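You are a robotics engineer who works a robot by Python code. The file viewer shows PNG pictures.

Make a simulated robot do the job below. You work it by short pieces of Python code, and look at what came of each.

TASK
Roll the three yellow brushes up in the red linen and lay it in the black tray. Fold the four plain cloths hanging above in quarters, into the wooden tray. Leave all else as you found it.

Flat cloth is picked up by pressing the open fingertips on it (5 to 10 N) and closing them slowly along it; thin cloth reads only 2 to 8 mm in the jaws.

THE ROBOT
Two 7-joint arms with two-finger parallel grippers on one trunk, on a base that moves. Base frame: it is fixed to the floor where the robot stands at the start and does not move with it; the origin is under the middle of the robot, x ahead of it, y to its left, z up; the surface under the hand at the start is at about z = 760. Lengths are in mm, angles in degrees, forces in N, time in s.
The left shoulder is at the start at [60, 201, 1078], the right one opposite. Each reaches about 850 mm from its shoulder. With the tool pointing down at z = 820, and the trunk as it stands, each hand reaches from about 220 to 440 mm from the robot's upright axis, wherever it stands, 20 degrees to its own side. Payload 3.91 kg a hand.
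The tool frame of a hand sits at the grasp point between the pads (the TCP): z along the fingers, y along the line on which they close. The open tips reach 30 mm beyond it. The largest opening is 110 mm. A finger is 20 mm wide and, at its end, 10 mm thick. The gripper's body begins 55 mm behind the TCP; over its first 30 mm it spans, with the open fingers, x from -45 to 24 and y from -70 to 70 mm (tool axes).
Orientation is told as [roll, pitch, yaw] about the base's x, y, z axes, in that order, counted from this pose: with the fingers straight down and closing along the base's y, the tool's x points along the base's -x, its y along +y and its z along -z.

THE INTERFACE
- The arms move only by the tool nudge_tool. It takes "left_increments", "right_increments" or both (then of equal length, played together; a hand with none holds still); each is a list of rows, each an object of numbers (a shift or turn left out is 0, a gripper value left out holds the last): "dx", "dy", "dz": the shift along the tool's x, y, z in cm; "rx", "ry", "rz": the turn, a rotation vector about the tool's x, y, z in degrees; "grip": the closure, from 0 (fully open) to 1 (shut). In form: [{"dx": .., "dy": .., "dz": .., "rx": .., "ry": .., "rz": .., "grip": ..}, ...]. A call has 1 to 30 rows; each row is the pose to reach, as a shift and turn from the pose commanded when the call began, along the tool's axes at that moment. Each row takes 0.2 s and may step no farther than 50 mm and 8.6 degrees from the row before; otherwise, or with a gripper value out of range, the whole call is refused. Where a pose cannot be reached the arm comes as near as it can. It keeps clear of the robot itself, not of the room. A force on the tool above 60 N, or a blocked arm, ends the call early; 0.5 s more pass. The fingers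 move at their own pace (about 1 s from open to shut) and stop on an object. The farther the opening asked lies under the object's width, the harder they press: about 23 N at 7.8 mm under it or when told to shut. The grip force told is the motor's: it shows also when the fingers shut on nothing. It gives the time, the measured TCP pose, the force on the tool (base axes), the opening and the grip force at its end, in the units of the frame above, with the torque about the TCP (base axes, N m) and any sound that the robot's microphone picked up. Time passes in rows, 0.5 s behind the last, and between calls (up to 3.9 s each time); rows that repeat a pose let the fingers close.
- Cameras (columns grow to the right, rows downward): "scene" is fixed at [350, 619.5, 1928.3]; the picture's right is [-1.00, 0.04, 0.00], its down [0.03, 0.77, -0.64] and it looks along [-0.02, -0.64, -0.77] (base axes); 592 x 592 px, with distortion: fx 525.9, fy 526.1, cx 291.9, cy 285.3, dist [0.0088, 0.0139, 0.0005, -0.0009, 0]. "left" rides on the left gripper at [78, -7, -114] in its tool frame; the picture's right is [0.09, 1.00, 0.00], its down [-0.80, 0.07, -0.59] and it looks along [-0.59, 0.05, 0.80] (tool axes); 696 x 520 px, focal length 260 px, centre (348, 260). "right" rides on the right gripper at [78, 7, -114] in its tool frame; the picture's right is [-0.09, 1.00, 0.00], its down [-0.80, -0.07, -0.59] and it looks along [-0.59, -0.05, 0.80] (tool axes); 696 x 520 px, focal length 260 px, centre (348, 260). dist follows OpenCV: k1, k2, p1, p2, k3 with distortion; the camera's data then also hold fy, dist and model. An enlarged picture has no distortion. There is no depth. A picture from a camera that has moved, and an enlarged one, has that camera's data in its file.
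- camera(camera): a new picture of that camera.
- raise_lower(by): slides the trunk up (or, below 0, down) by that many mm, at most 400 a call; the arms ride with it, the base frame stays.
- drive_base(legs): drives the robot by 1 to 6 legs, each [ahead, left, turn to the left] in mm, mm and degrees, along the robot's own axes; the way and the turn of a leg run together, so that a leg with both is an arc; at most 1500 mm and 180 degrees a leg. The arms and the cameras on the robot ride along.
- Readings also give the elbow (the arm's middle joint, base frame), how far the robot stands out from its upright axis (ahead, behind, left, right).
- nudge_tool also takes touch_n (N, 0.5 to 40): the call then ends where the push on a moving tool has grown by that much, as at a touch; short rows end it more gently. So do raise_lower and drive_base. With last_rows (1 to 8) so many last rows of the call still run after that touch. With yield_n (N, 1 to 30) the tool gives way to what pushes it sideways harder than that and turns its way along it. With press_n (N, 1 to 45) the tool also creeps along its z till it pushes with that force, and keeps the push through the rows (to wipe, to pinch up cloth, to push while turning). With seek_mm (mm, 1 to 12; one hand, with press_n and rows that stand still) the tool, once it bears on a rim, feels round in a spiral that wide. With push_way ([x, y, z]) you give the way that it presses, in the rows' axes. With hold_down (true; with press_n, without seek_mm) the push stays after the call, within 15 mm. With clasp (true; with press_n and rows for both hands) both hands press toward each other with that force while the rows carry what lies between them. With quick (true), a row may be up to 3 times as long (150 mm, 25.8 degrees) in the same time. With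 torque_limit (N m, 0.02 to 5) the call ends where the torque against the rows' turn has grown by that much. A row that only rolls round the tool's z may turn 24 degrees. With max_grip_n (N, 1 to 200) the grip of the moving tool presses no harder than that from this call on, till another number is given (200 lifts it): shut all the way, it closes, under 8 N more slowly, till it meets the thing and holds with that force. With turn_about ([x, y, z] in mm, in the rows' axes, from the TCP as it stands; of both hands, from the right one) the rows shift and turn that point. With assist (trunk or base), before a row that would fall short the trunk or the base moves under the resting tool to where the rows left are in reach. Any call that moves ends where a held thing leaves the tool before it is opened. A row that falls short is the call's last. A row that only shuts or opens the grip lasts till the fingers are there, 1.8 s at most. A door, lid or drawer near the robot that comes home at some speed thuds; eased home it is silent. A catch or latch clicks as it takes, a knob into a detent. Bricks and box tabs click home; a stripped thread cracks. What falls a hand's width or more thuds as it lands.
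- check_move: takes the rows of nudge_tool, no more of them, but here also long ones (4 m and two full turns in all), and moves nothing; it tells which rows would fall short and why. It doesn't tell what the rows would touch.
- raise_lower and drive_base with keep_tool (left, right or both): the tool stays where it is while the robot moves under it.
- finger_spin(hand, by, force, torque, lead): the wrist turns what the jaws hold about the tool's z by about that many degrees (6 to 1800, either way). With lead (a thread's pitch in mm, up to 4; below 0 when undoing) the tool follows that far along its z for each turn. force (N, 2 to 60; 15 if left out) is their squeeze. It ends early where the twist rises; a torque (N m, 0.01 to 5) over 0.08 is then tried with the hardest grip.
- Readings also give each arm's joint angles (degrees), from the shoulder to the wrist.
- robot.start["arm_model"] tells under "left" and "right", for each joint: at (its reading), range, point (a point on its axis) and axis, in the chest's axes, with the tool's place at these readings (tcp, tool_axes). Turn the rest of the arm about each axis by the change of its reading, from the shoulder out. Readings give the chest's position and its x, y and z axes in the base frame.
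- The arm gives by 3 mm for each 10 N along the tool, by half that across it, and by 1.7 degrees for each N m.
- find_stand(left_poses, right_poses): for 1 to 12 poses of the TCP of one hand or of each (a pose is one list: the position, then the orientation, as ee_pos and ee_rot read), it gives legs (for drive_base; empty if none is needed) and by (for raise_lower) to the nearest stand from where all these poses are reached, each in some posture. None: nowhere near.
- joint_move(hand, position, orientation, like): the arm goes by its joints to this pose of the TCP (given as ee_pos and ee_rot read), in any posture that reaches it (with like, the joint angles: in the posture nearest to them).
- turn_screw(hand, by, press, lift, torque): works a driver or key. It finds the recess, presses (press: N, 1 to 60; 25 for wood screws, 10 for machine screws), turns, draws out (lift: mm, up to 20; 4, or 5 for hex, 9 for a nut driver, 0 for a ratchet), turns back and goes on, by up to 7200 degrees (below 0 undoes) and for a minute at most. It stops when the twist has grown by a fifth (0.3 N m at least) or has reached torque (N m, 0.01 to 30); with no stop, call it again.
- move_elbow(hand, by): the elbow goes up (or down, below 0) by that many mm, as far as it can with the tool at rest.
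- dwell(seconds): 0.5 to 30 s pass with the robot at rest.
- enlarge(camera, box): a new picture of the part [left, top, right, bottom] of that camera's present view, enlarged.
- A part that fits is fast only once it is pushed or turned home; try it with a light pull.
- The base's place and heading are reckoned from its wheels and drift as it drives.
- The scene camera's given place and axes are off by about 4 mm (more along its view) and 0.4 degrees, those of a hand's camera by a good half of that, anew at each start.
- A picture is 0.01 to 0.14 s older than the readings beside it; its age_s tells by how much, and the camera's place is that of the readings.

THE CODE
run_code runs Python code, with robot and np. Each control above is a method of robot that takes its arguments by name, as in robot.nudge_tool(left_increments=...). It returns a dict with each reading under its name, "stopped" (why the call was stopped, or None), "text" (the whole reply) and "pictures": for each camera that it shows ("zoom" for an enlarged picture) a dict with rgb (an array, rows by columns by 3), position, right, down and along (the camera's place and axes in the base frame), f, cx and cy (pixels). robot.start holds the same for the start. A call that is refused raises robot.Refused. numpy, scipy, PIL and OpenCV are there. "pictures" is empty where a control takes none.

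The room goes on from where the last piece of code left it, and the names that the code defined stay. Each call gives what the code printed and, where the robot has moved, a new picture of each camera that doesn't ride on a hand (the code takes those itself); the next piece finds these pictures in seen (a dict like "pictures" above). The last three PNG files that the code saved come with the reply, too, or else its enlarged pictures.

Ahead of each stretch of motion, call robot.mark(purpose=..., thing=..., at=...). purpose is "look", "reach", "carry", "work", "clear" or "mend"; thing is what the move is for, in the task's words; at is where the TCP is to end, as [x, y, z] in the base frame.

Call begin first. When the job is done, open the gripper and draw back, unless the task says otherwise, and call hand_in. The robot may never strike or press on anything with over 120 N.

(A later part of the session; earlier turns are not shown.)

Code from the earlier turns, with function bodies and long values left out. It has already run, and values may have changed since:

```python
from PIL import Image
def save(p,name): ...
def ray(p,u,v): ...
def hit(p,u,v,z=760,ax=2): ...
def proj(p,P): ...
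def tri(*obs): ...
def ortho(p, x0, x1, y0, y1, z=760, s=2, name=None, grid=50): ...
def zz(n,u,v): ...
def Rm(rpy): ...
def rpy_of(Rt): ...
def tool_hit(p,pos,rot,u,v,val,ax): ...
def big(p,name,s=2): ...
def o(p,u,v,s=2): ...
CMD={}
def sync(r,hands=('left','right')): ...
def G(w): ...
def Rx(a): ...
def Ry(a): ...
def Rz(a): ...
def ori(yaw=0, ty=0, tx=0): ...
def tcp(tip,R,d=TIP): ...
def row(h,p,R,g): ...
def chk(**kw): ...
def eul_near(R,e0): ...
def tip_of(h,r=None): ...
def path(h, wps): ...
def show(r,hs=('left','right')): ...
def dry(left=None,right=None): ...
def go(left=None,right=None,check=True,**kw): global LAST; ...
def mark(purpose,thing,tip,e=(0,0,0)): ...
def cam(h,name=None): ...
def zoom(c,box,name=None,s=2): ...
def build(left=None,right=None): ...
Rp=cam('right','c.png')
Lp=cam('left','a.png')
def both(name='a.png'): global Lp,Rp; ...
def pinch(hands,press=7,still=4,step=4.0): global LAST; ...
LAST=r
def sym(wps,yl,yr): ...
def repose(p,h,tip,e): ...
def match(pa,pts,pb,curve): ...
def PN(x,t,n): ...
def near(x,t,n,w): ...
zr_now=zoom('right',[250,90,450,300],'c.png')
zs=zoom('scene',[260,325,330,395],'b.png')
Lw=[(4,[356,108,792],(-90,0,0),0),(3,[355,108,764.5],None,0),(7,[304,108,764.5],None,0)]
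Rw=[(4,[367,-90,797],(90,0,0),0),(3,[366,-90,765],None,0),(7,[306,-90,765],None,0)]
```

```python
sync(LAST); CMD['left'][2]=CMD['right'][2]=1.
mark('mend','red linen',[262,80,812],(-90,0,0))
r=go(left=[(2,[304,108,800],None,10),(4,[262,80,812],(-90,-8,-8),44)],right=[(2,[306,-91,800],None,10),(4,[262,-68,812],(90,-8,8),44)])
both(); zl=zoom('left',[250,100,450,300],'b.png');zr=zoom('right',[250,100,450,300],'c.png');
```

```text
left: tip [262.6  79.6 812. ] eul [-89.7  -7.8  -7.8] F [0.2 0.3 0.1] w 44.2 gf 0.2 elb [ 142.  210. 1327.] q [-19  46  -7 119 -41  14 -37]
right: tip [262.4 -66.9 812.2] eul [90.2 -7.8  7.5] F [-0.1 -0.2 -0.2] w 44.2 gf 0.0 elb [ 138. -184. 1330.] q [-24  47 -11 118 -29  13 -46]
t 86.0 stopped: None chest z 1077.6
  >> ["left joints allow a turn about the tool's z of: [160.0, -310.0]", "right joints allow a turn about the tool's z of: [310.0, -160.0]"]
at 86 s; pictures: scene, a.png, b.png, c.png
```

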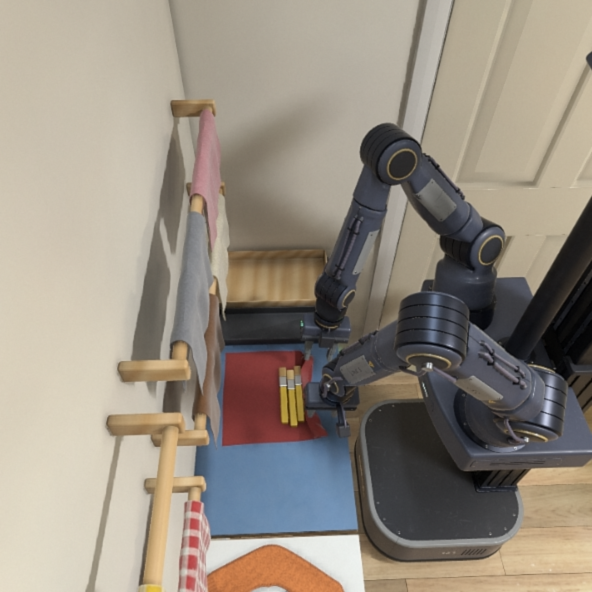

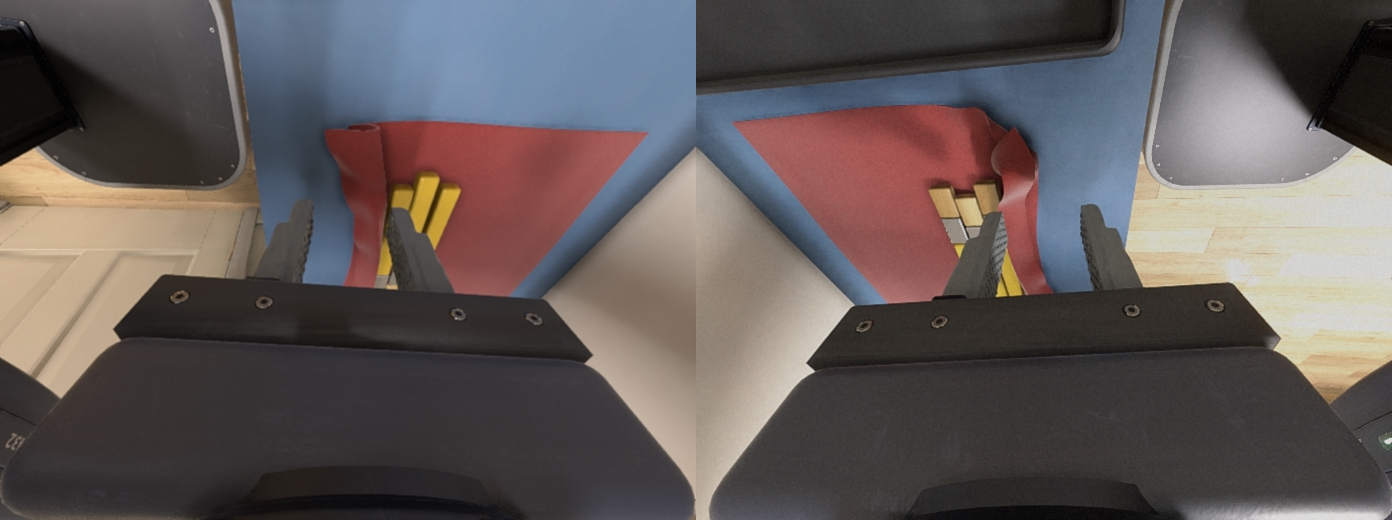

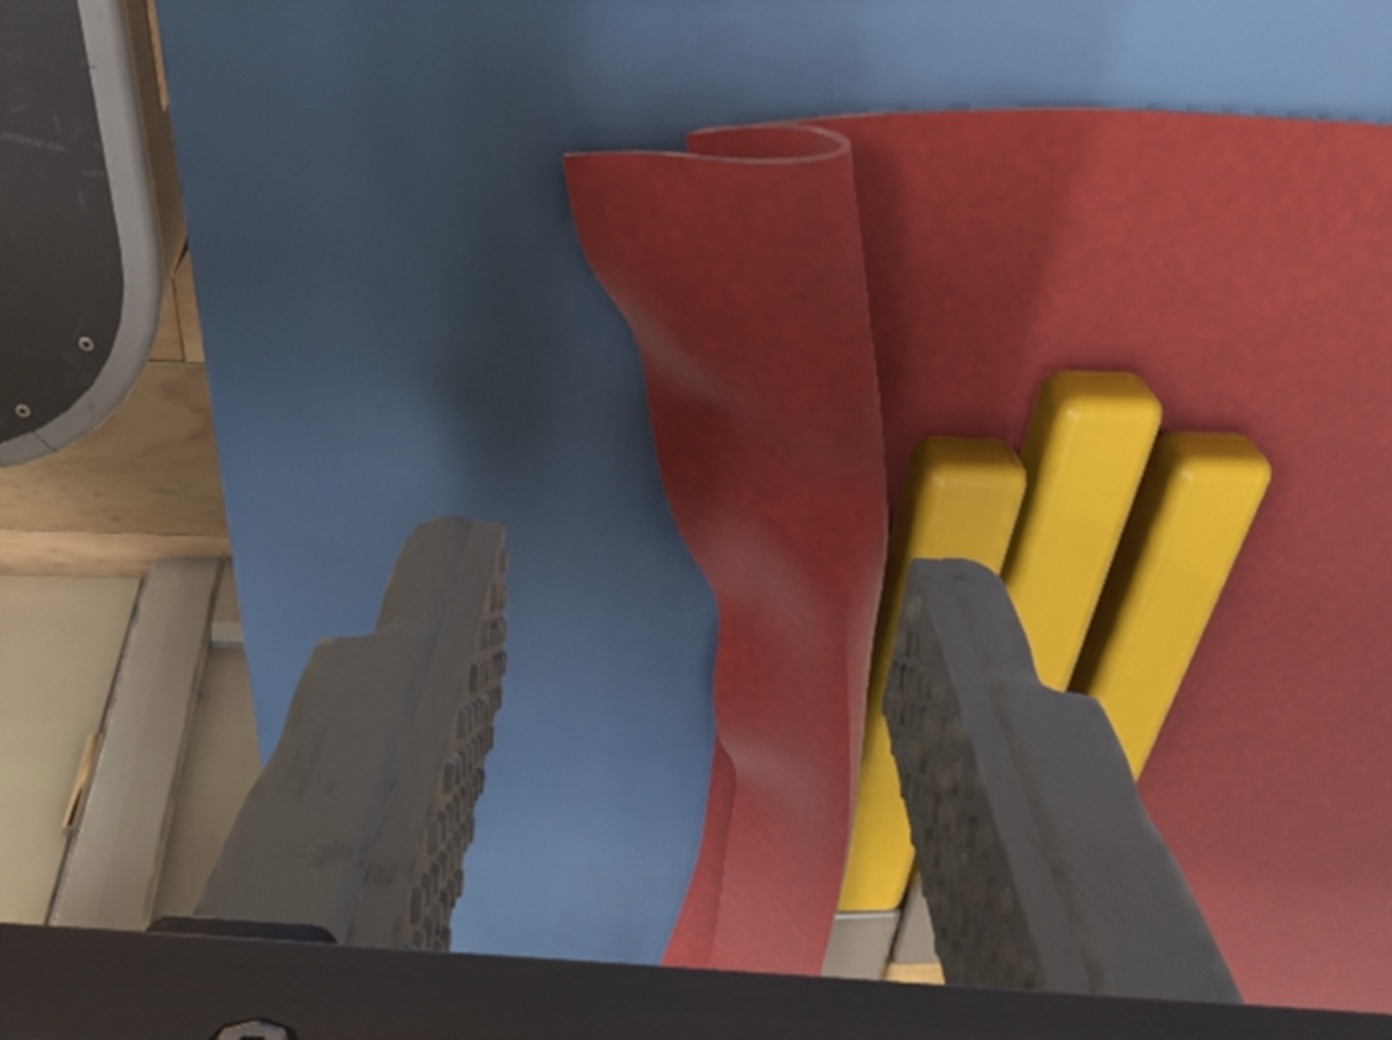

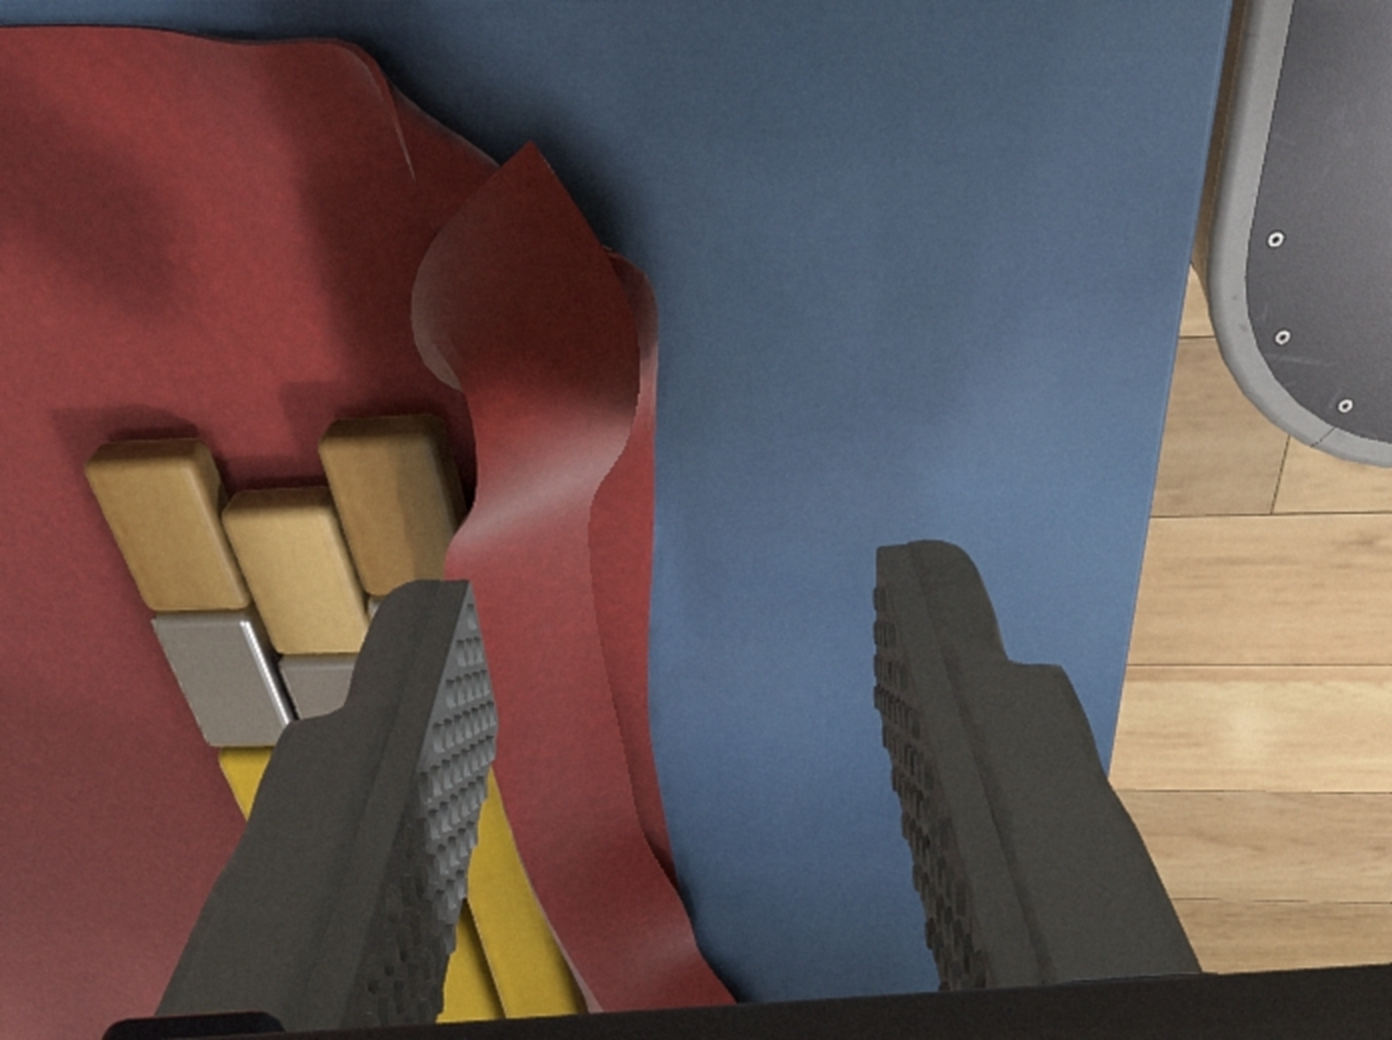

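```python
a=ortho(Lp,190,380,-10,150,z=768,s=4,grid=10);b=ortho(Rp,190,380,-140,-10,z=768,s=4,grid=10);Image.fromarray(np.hstack([a,b])).save('a.png')
zs=zoom('scene',[260,340,350,450],'b.png')
```

```text
at 86 s; pictures: a.png, b.png
```

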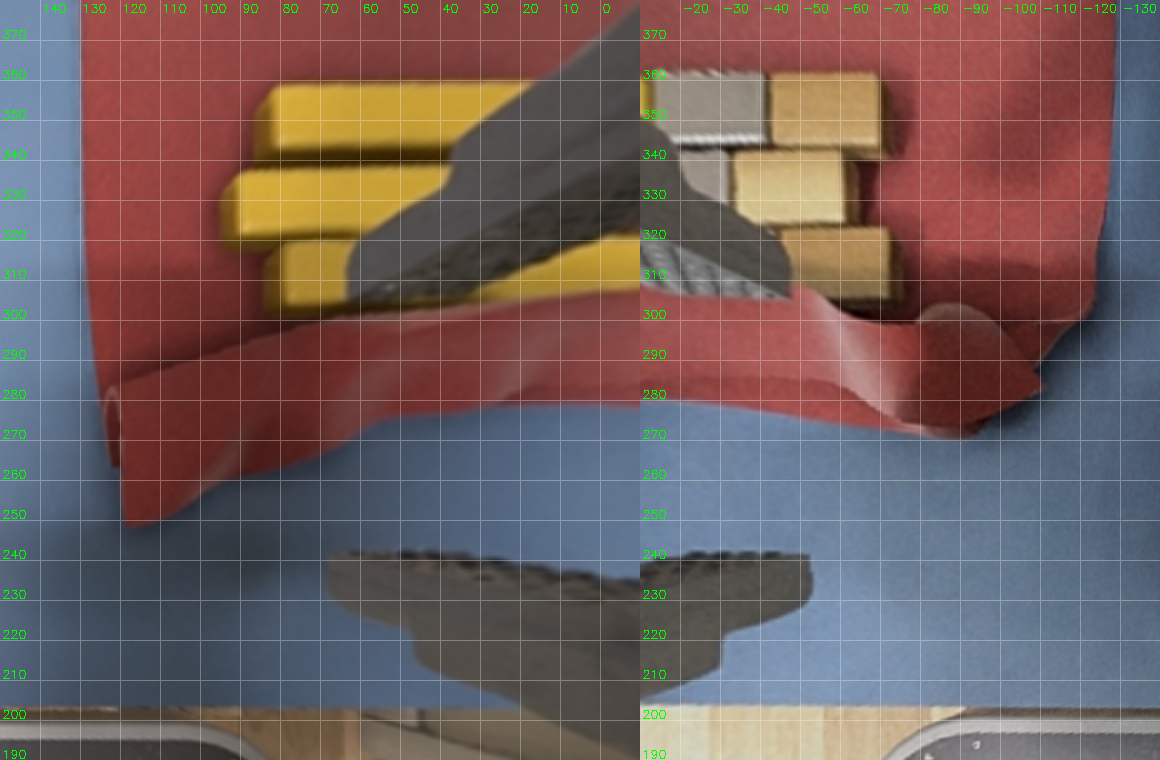

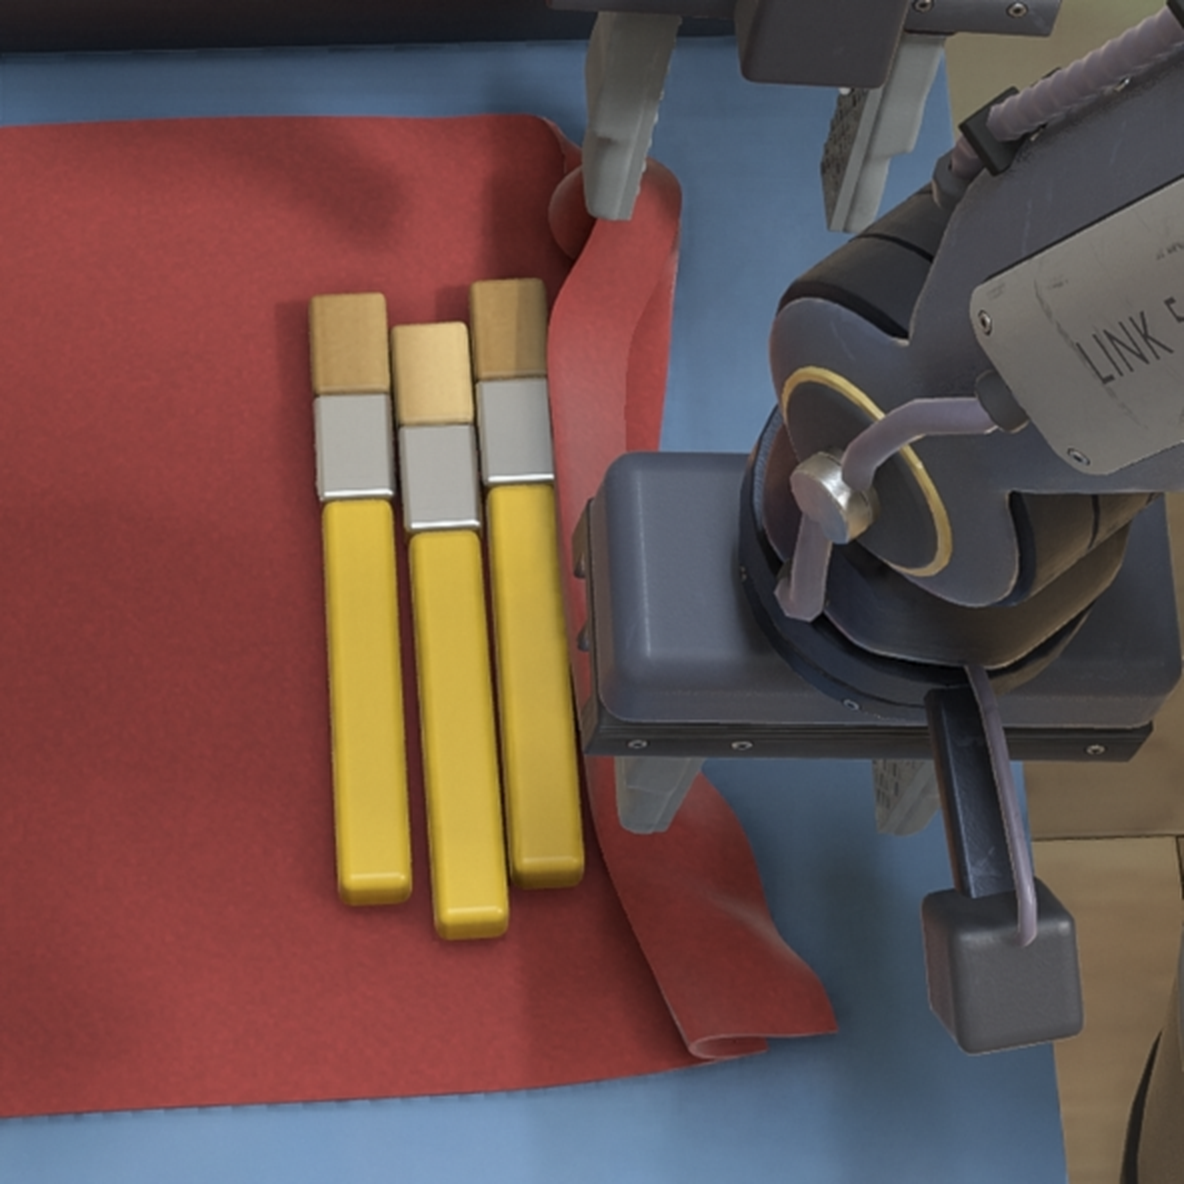

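```python
mark('mend','red linen',[246,111,770.2],(-90,-20,0))
r=go(left=[(4,[285,108,785],(-90,-20,0),44),(2,[284.5,108,770.2],None,None),(1,[283,108,770.2],None,None),(5,[247,111,770.2],None,None)])
both(); a=ortho(Lp,190,380,-10,150,z=764,s=4,grid=10);b=ortho(Rp,190,380,-140,-10,z=764,s=4,grid=10);Image.fromarray(np.hstack([a,b])).save('b.png')
zs=zoom('scene',[260,340,350,450],'c.png')
```

```text
left: tip [248.7 110.2 772.3] eul [-89.9 -19.9   0.1] F [ 1.9 -0.2  7.4] w 43.2 gf 0.1 elb [ 106.   16. 1285.] q [-52  67 -42 129 -36 -19 -24]
t 88.7 stopped: None chest z 1077.9
  >> ["left joints allow a turn about the tool's z of: [80.0, -360.0]"]
at 89 s; pictures: scene, a.png, b.png, c.png
```

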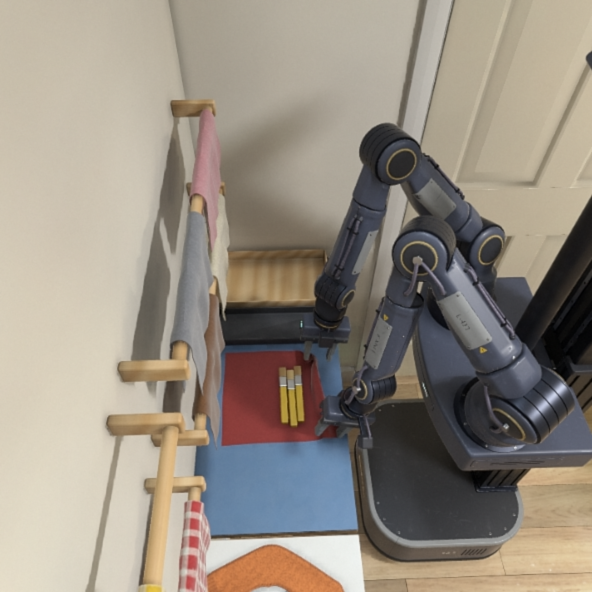

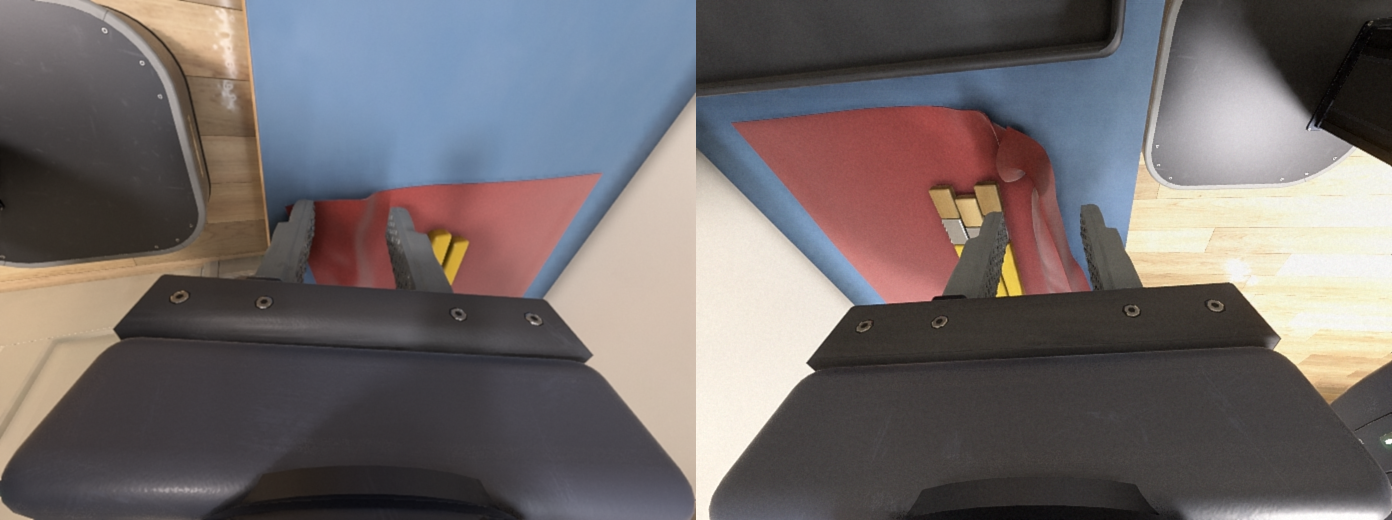

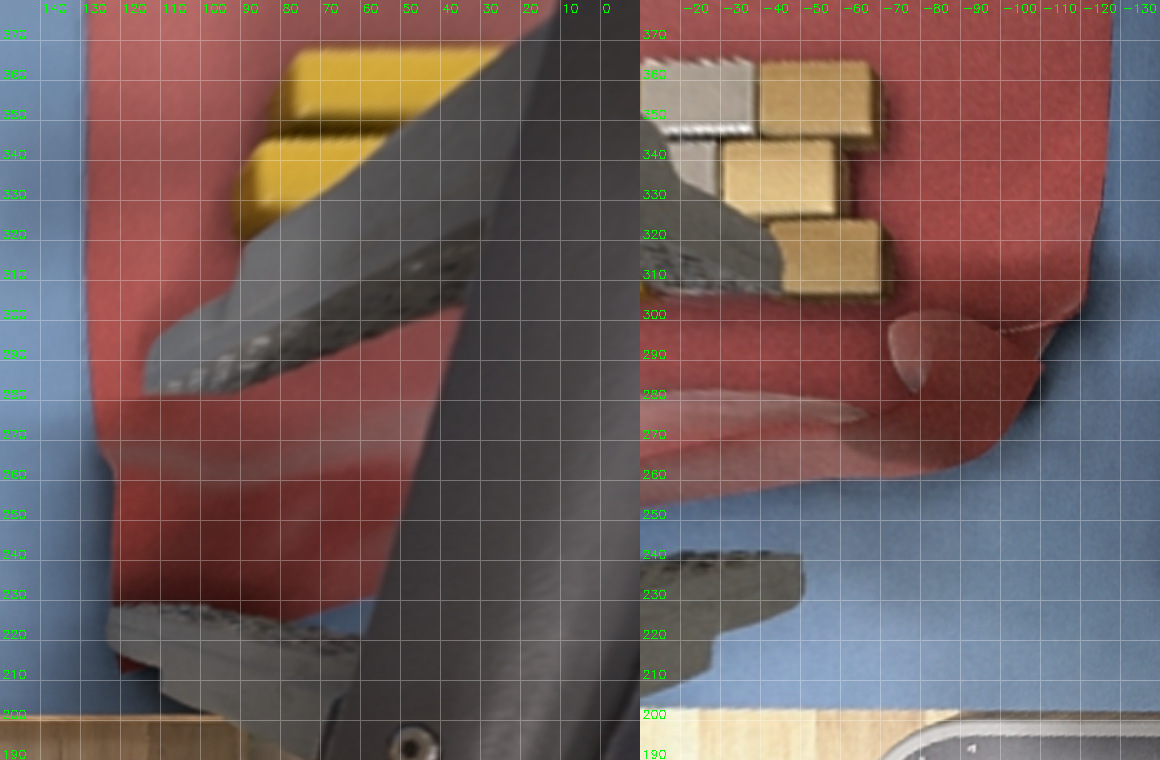

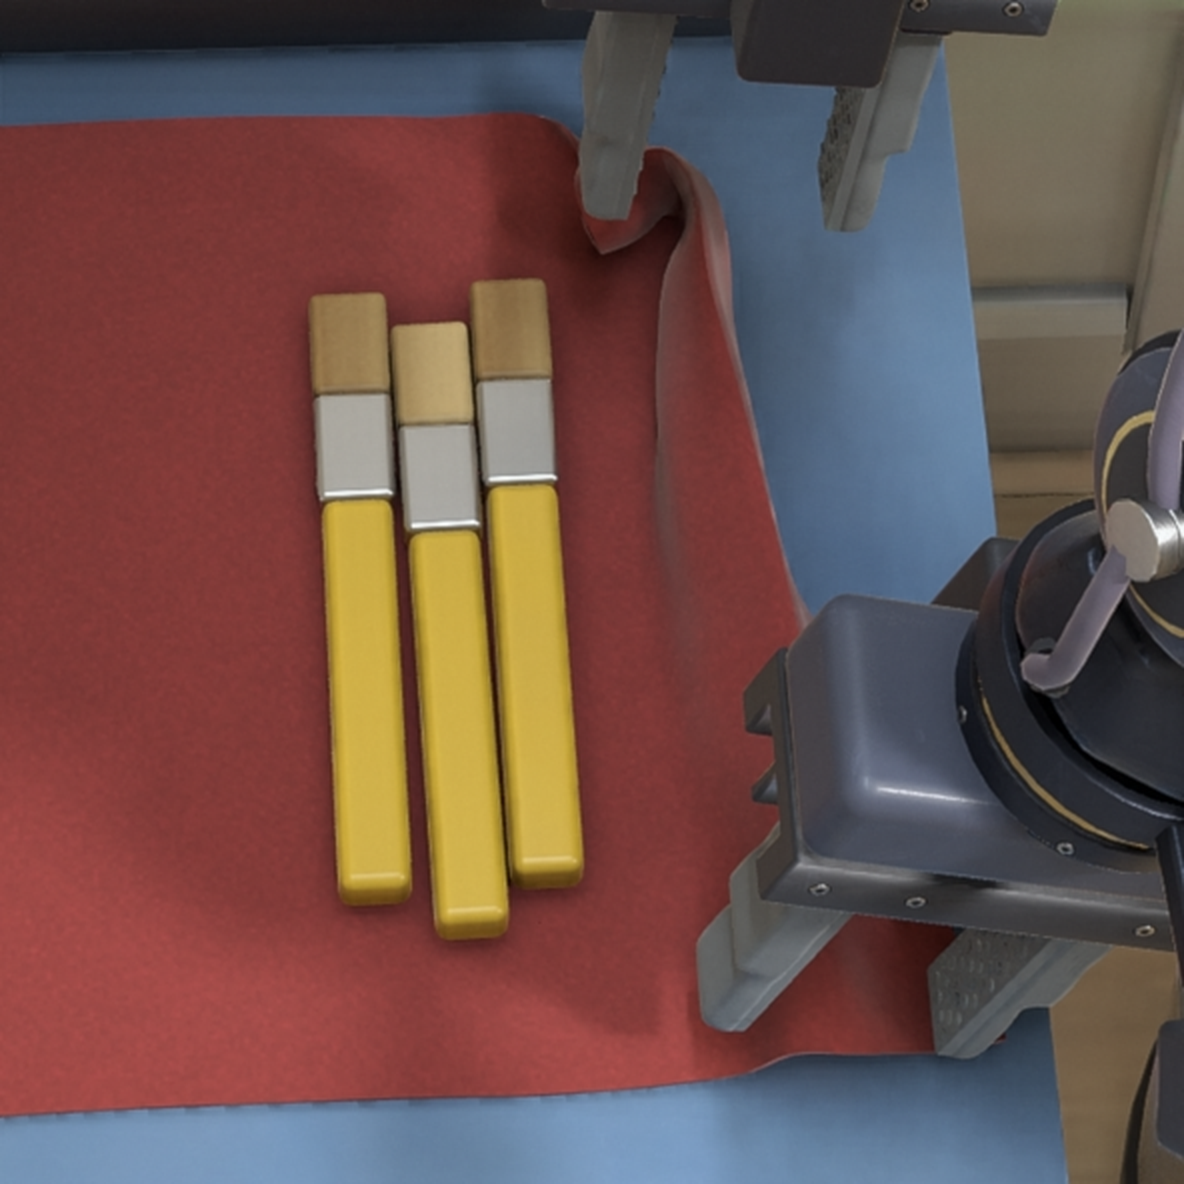

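```python
mark('mend','red linen',[224,-60,760.5],(90,0,0))
r=go(right=[(3,[260,-52,785],(90,0,0),0),(3,[259,-52,760.5],None,0),(1,[258,-52,760.5],None,0),(5,[223,-60,760.5],None,0)])
both(); a=ortho(Lp,190,380,-10,150,z=764,s=4,grid=10);b=ortho(Rp,190,380,-140,-10,z=764,s=4,grid=10);Image.fromarray(np.hstack([a,b])).save('b.png')
zs=zoom('scene',[260,340,350,450],'c.png')
```

```text
right: tip [224.8 -59.  762.7] eul [90.2 -0.2  0. ] F [1.4 0.8 6.1] w 0.0 gf 16.4 elb [ 161. -130. 1296.] q [-30  58 -12 115 -28  17 -40]
t 91.7 stopped: None chest z 1077.8
  >> ["right joints allow a turn about the tool's z of: [50.0, -170.0]"]
at 92 s; pictures: scene, a.png, b.png, c.png
```

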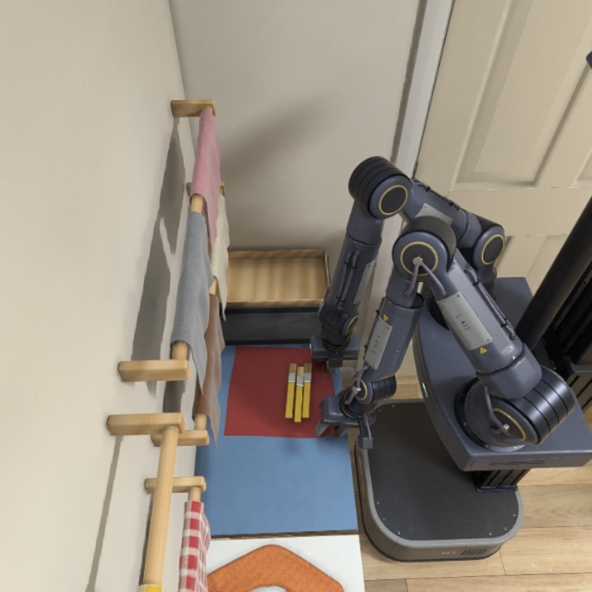

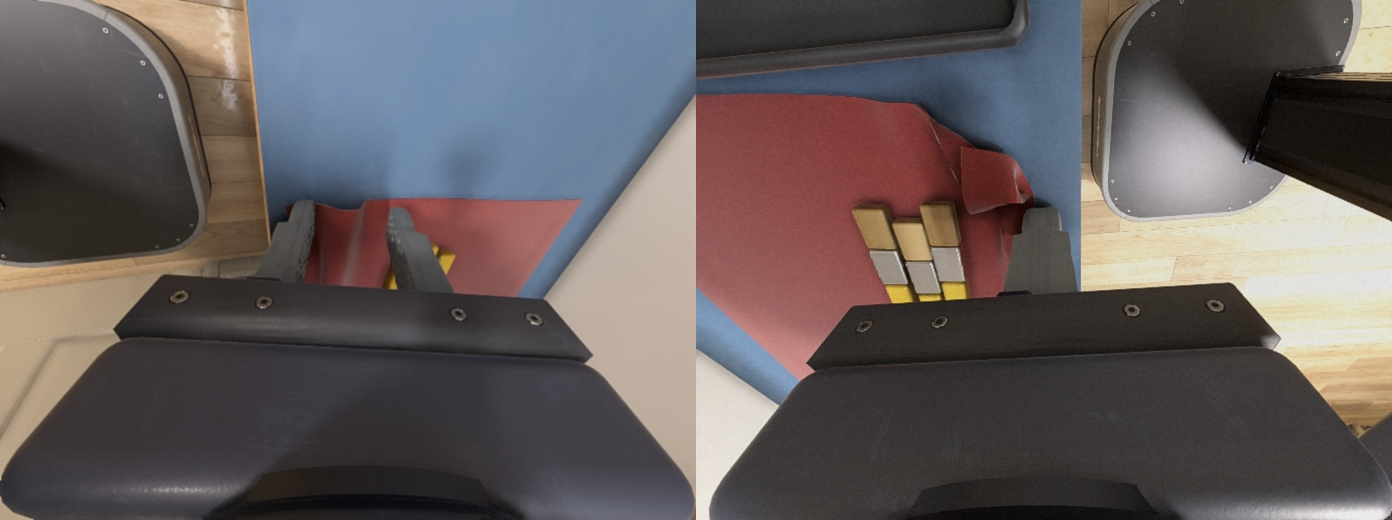

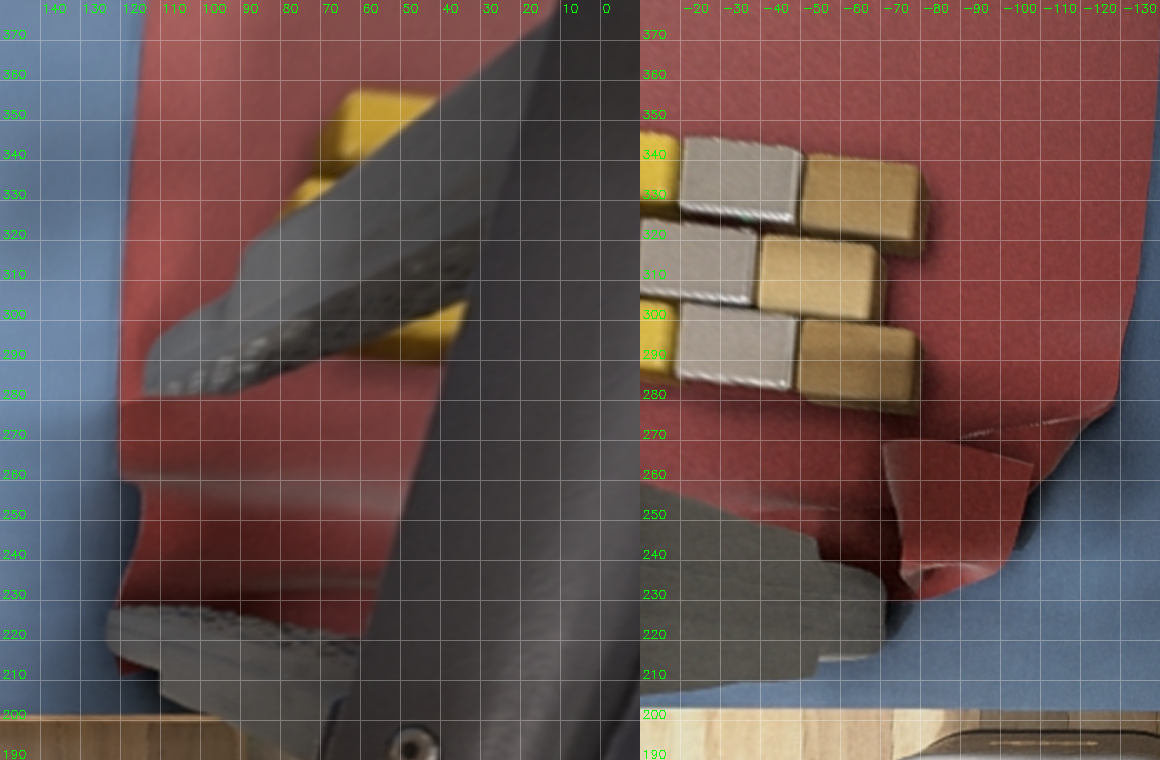

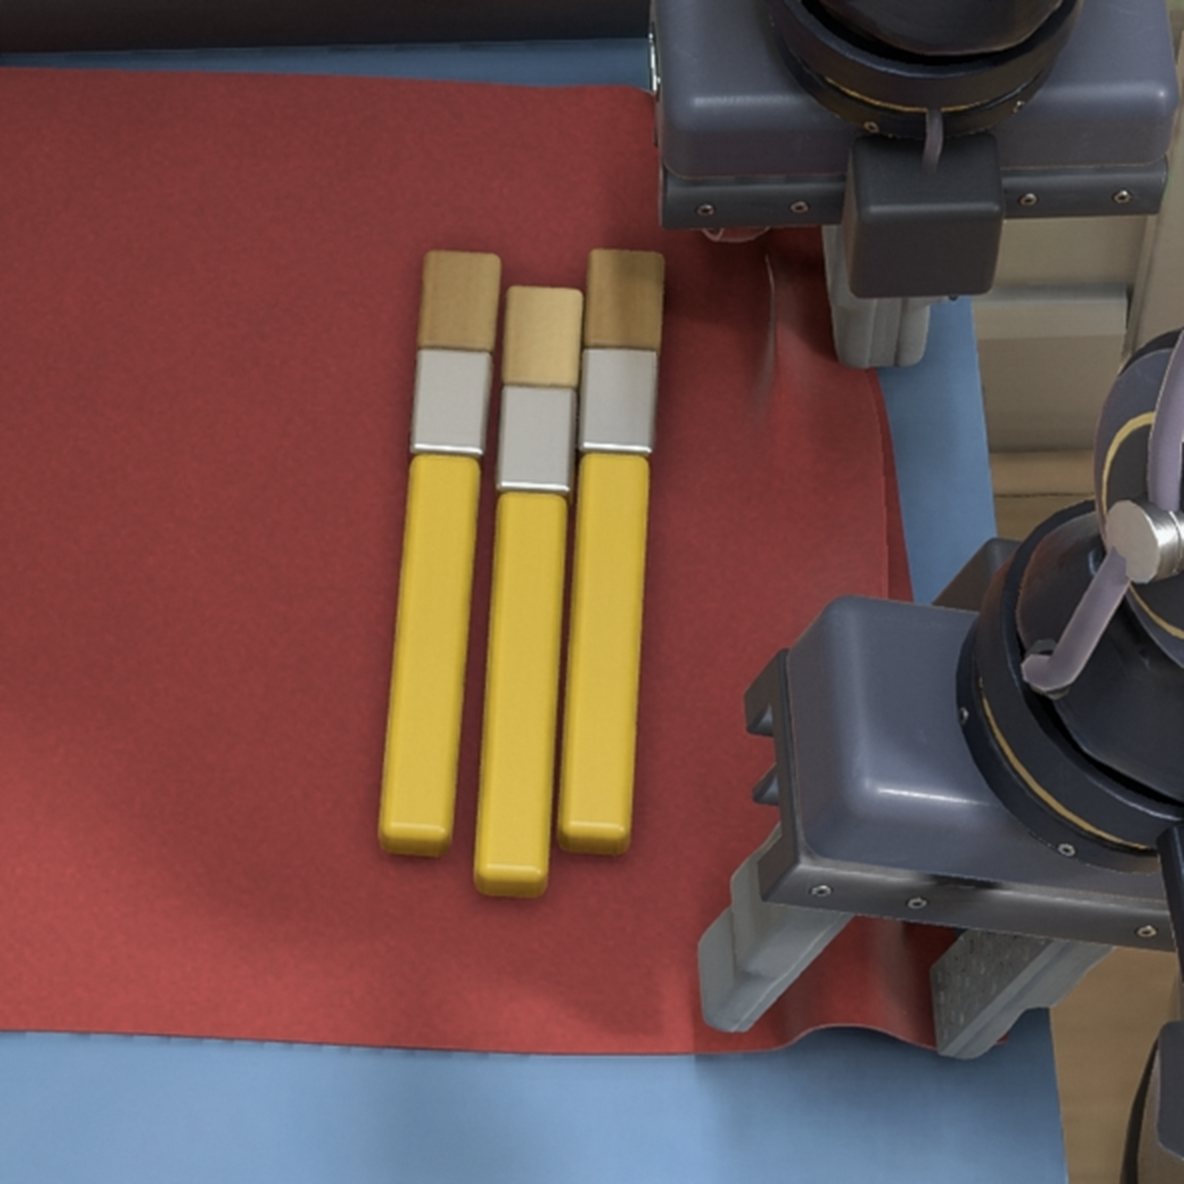

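```python
mark('mend','red linen',[262,106,760.5],(-90,0,0))
Lw=[(2,[250,110,797],(-90,-16,0),30),(5,[327,100,795],(-90,0,0),0),(3,[329,100,760.3],None,0),(1,[328,100,760.3],None,0),(8,[263,106,760.3],None,0)]
Rw=[(2,[225,-60,800],None,0),(5,[310,-105,797],None,0),(3,[313,-106,760.3],None,0),(1,[312,-106,760.3],None,0),(8,[264,-101,760.3],None,0)]
r=go(left=Lw,right=Rw)
both(); zs=zoom('scene',[280,330,380,450],'c.png')
```

```text
left: tip [264.6 105.8 761.6] eul [-89.9  -0.1   0.1] F [ 1.6 -0.1  5.2] w 0.0 gf 16.7 elb [ 183.  206. 1282.] q [-13  55  -4 111 -44  24 -37]
right: tip [ 264.7 -100.4  761.8] eul [90.1  0.1 -0.2] F [ 0.4 -0.3  1.8] w 0.0 gf 16.4 elb [ 176. -172. 1289.] q [-21  56 -12 110 -28  21 -50]
t 96.0 stopped: None chest z 1078.6
  >> ["left joints allow a turn about the tool's z of: [150.0, -300.0]", "right joints allow a turn about the tool's z of: [300.0, -150.0]"]
at 96 s; pictures: scene, a.png, c.png
```

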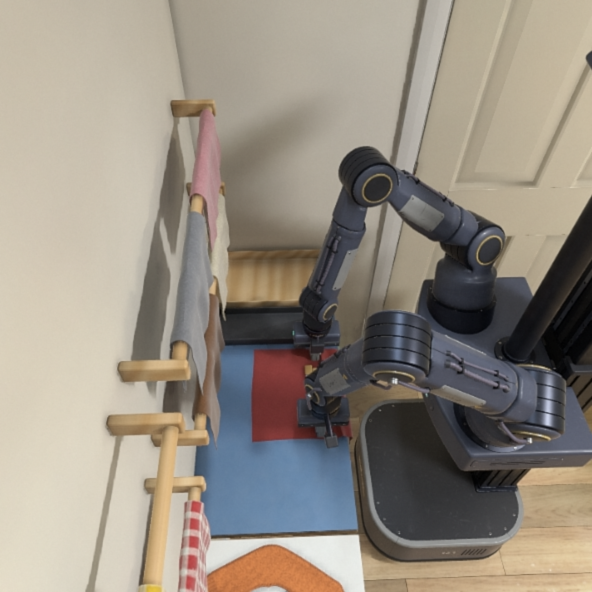

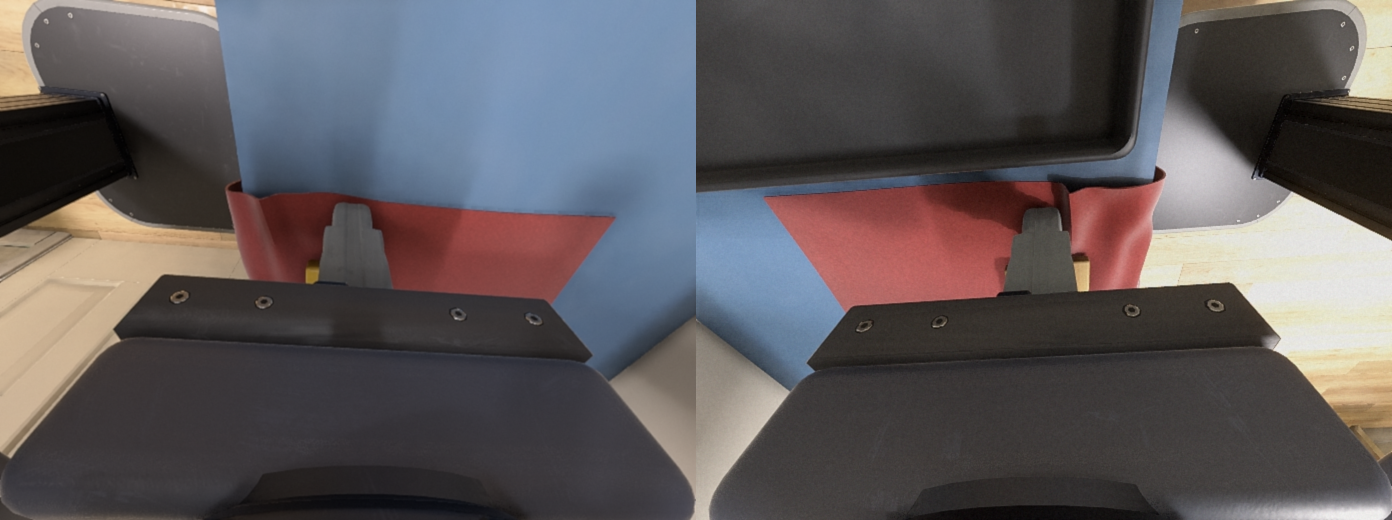

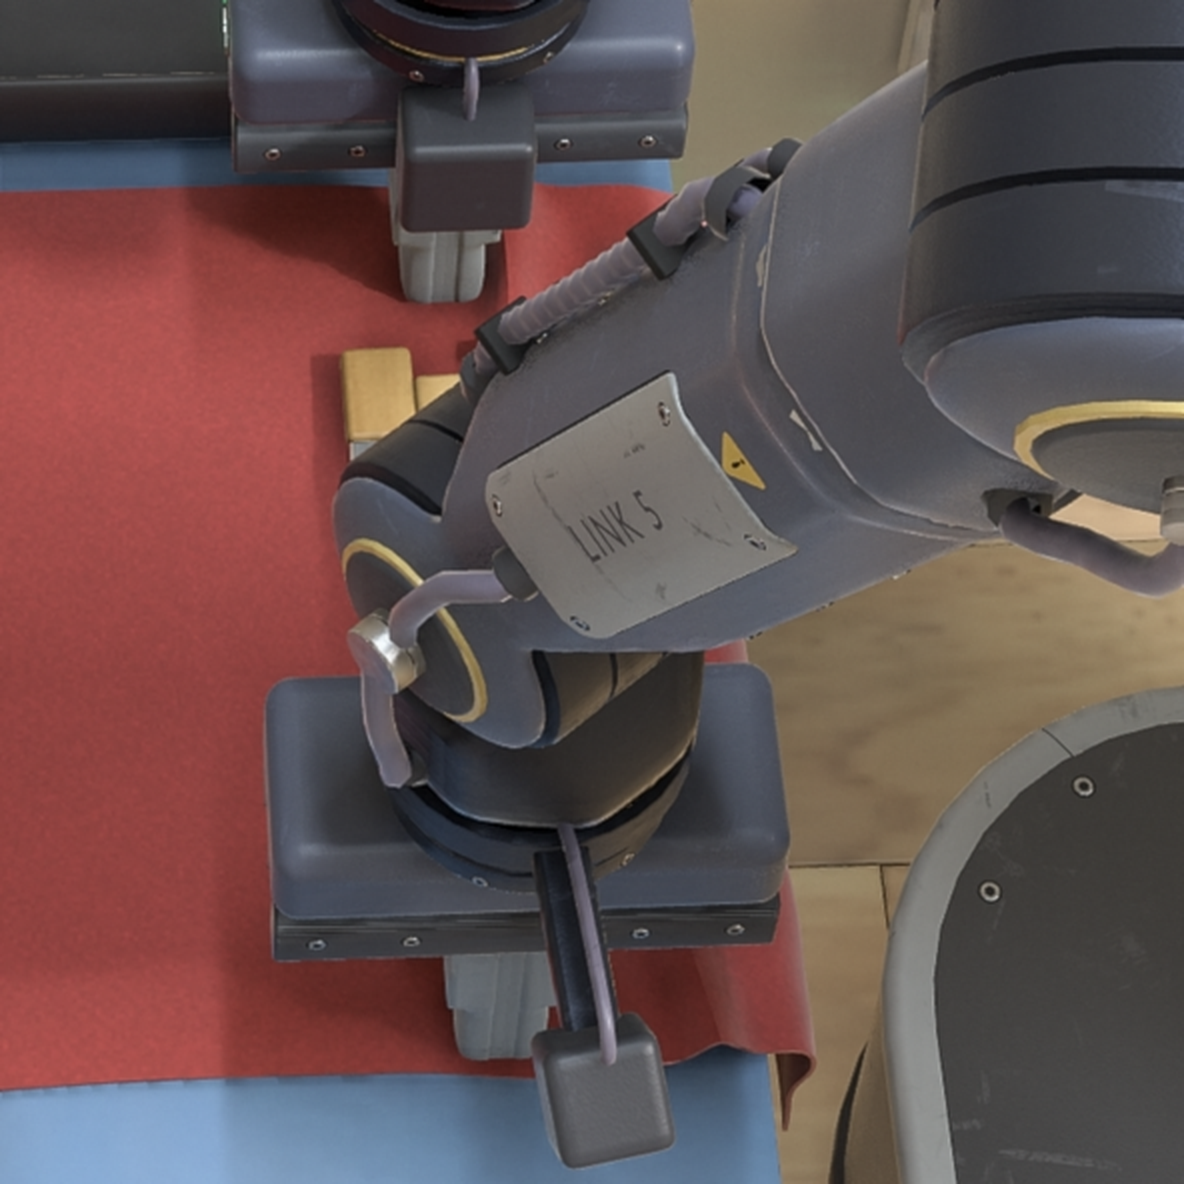

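```python
def pose(tip,e): R=ori(*e); return [float(v) for v in np.r_[tcp(tip,R),rpy_of(R)]]
for ty in (-35,-45):
  for tx in (0,15):
    r=robot.find_stand(left_poses=[pose([212,72,752],(-90,ty,-tx)),pose([200,72,765],(-90,ty,-tx)),pose([320,72,785],(-90,35,-tx)),pose([455,72,762],(-90,0,-tx))],
                   right_poses=[pose([212,-75,752],(90,ty,tx)),pose([200,-75,765],(90,ty,tx)),pose([320,-75,785],(90,35,tx)),pose([455,-75,762],(90,0,tx))])
    print(ty,tx,r['text'])
zoom('left',[190,150,350,300],'a.png');zoom('right',[330,140,490,300],'b.png');
```

```text
-35 0 legs: [[150.0, 0.0, 0.0]]
by: -300.0
-35 15 legs: [[75.0, 0.0, 0.0]]
by: -300.0
-45 0 legs: [[75.0, 0.0, 0.0]]
by: -300.0
-45 15 legs: [[150.0, 0.0, 0.0]]
by: -400.0
at 96 s; pictures: scene, a.png, b.png
```

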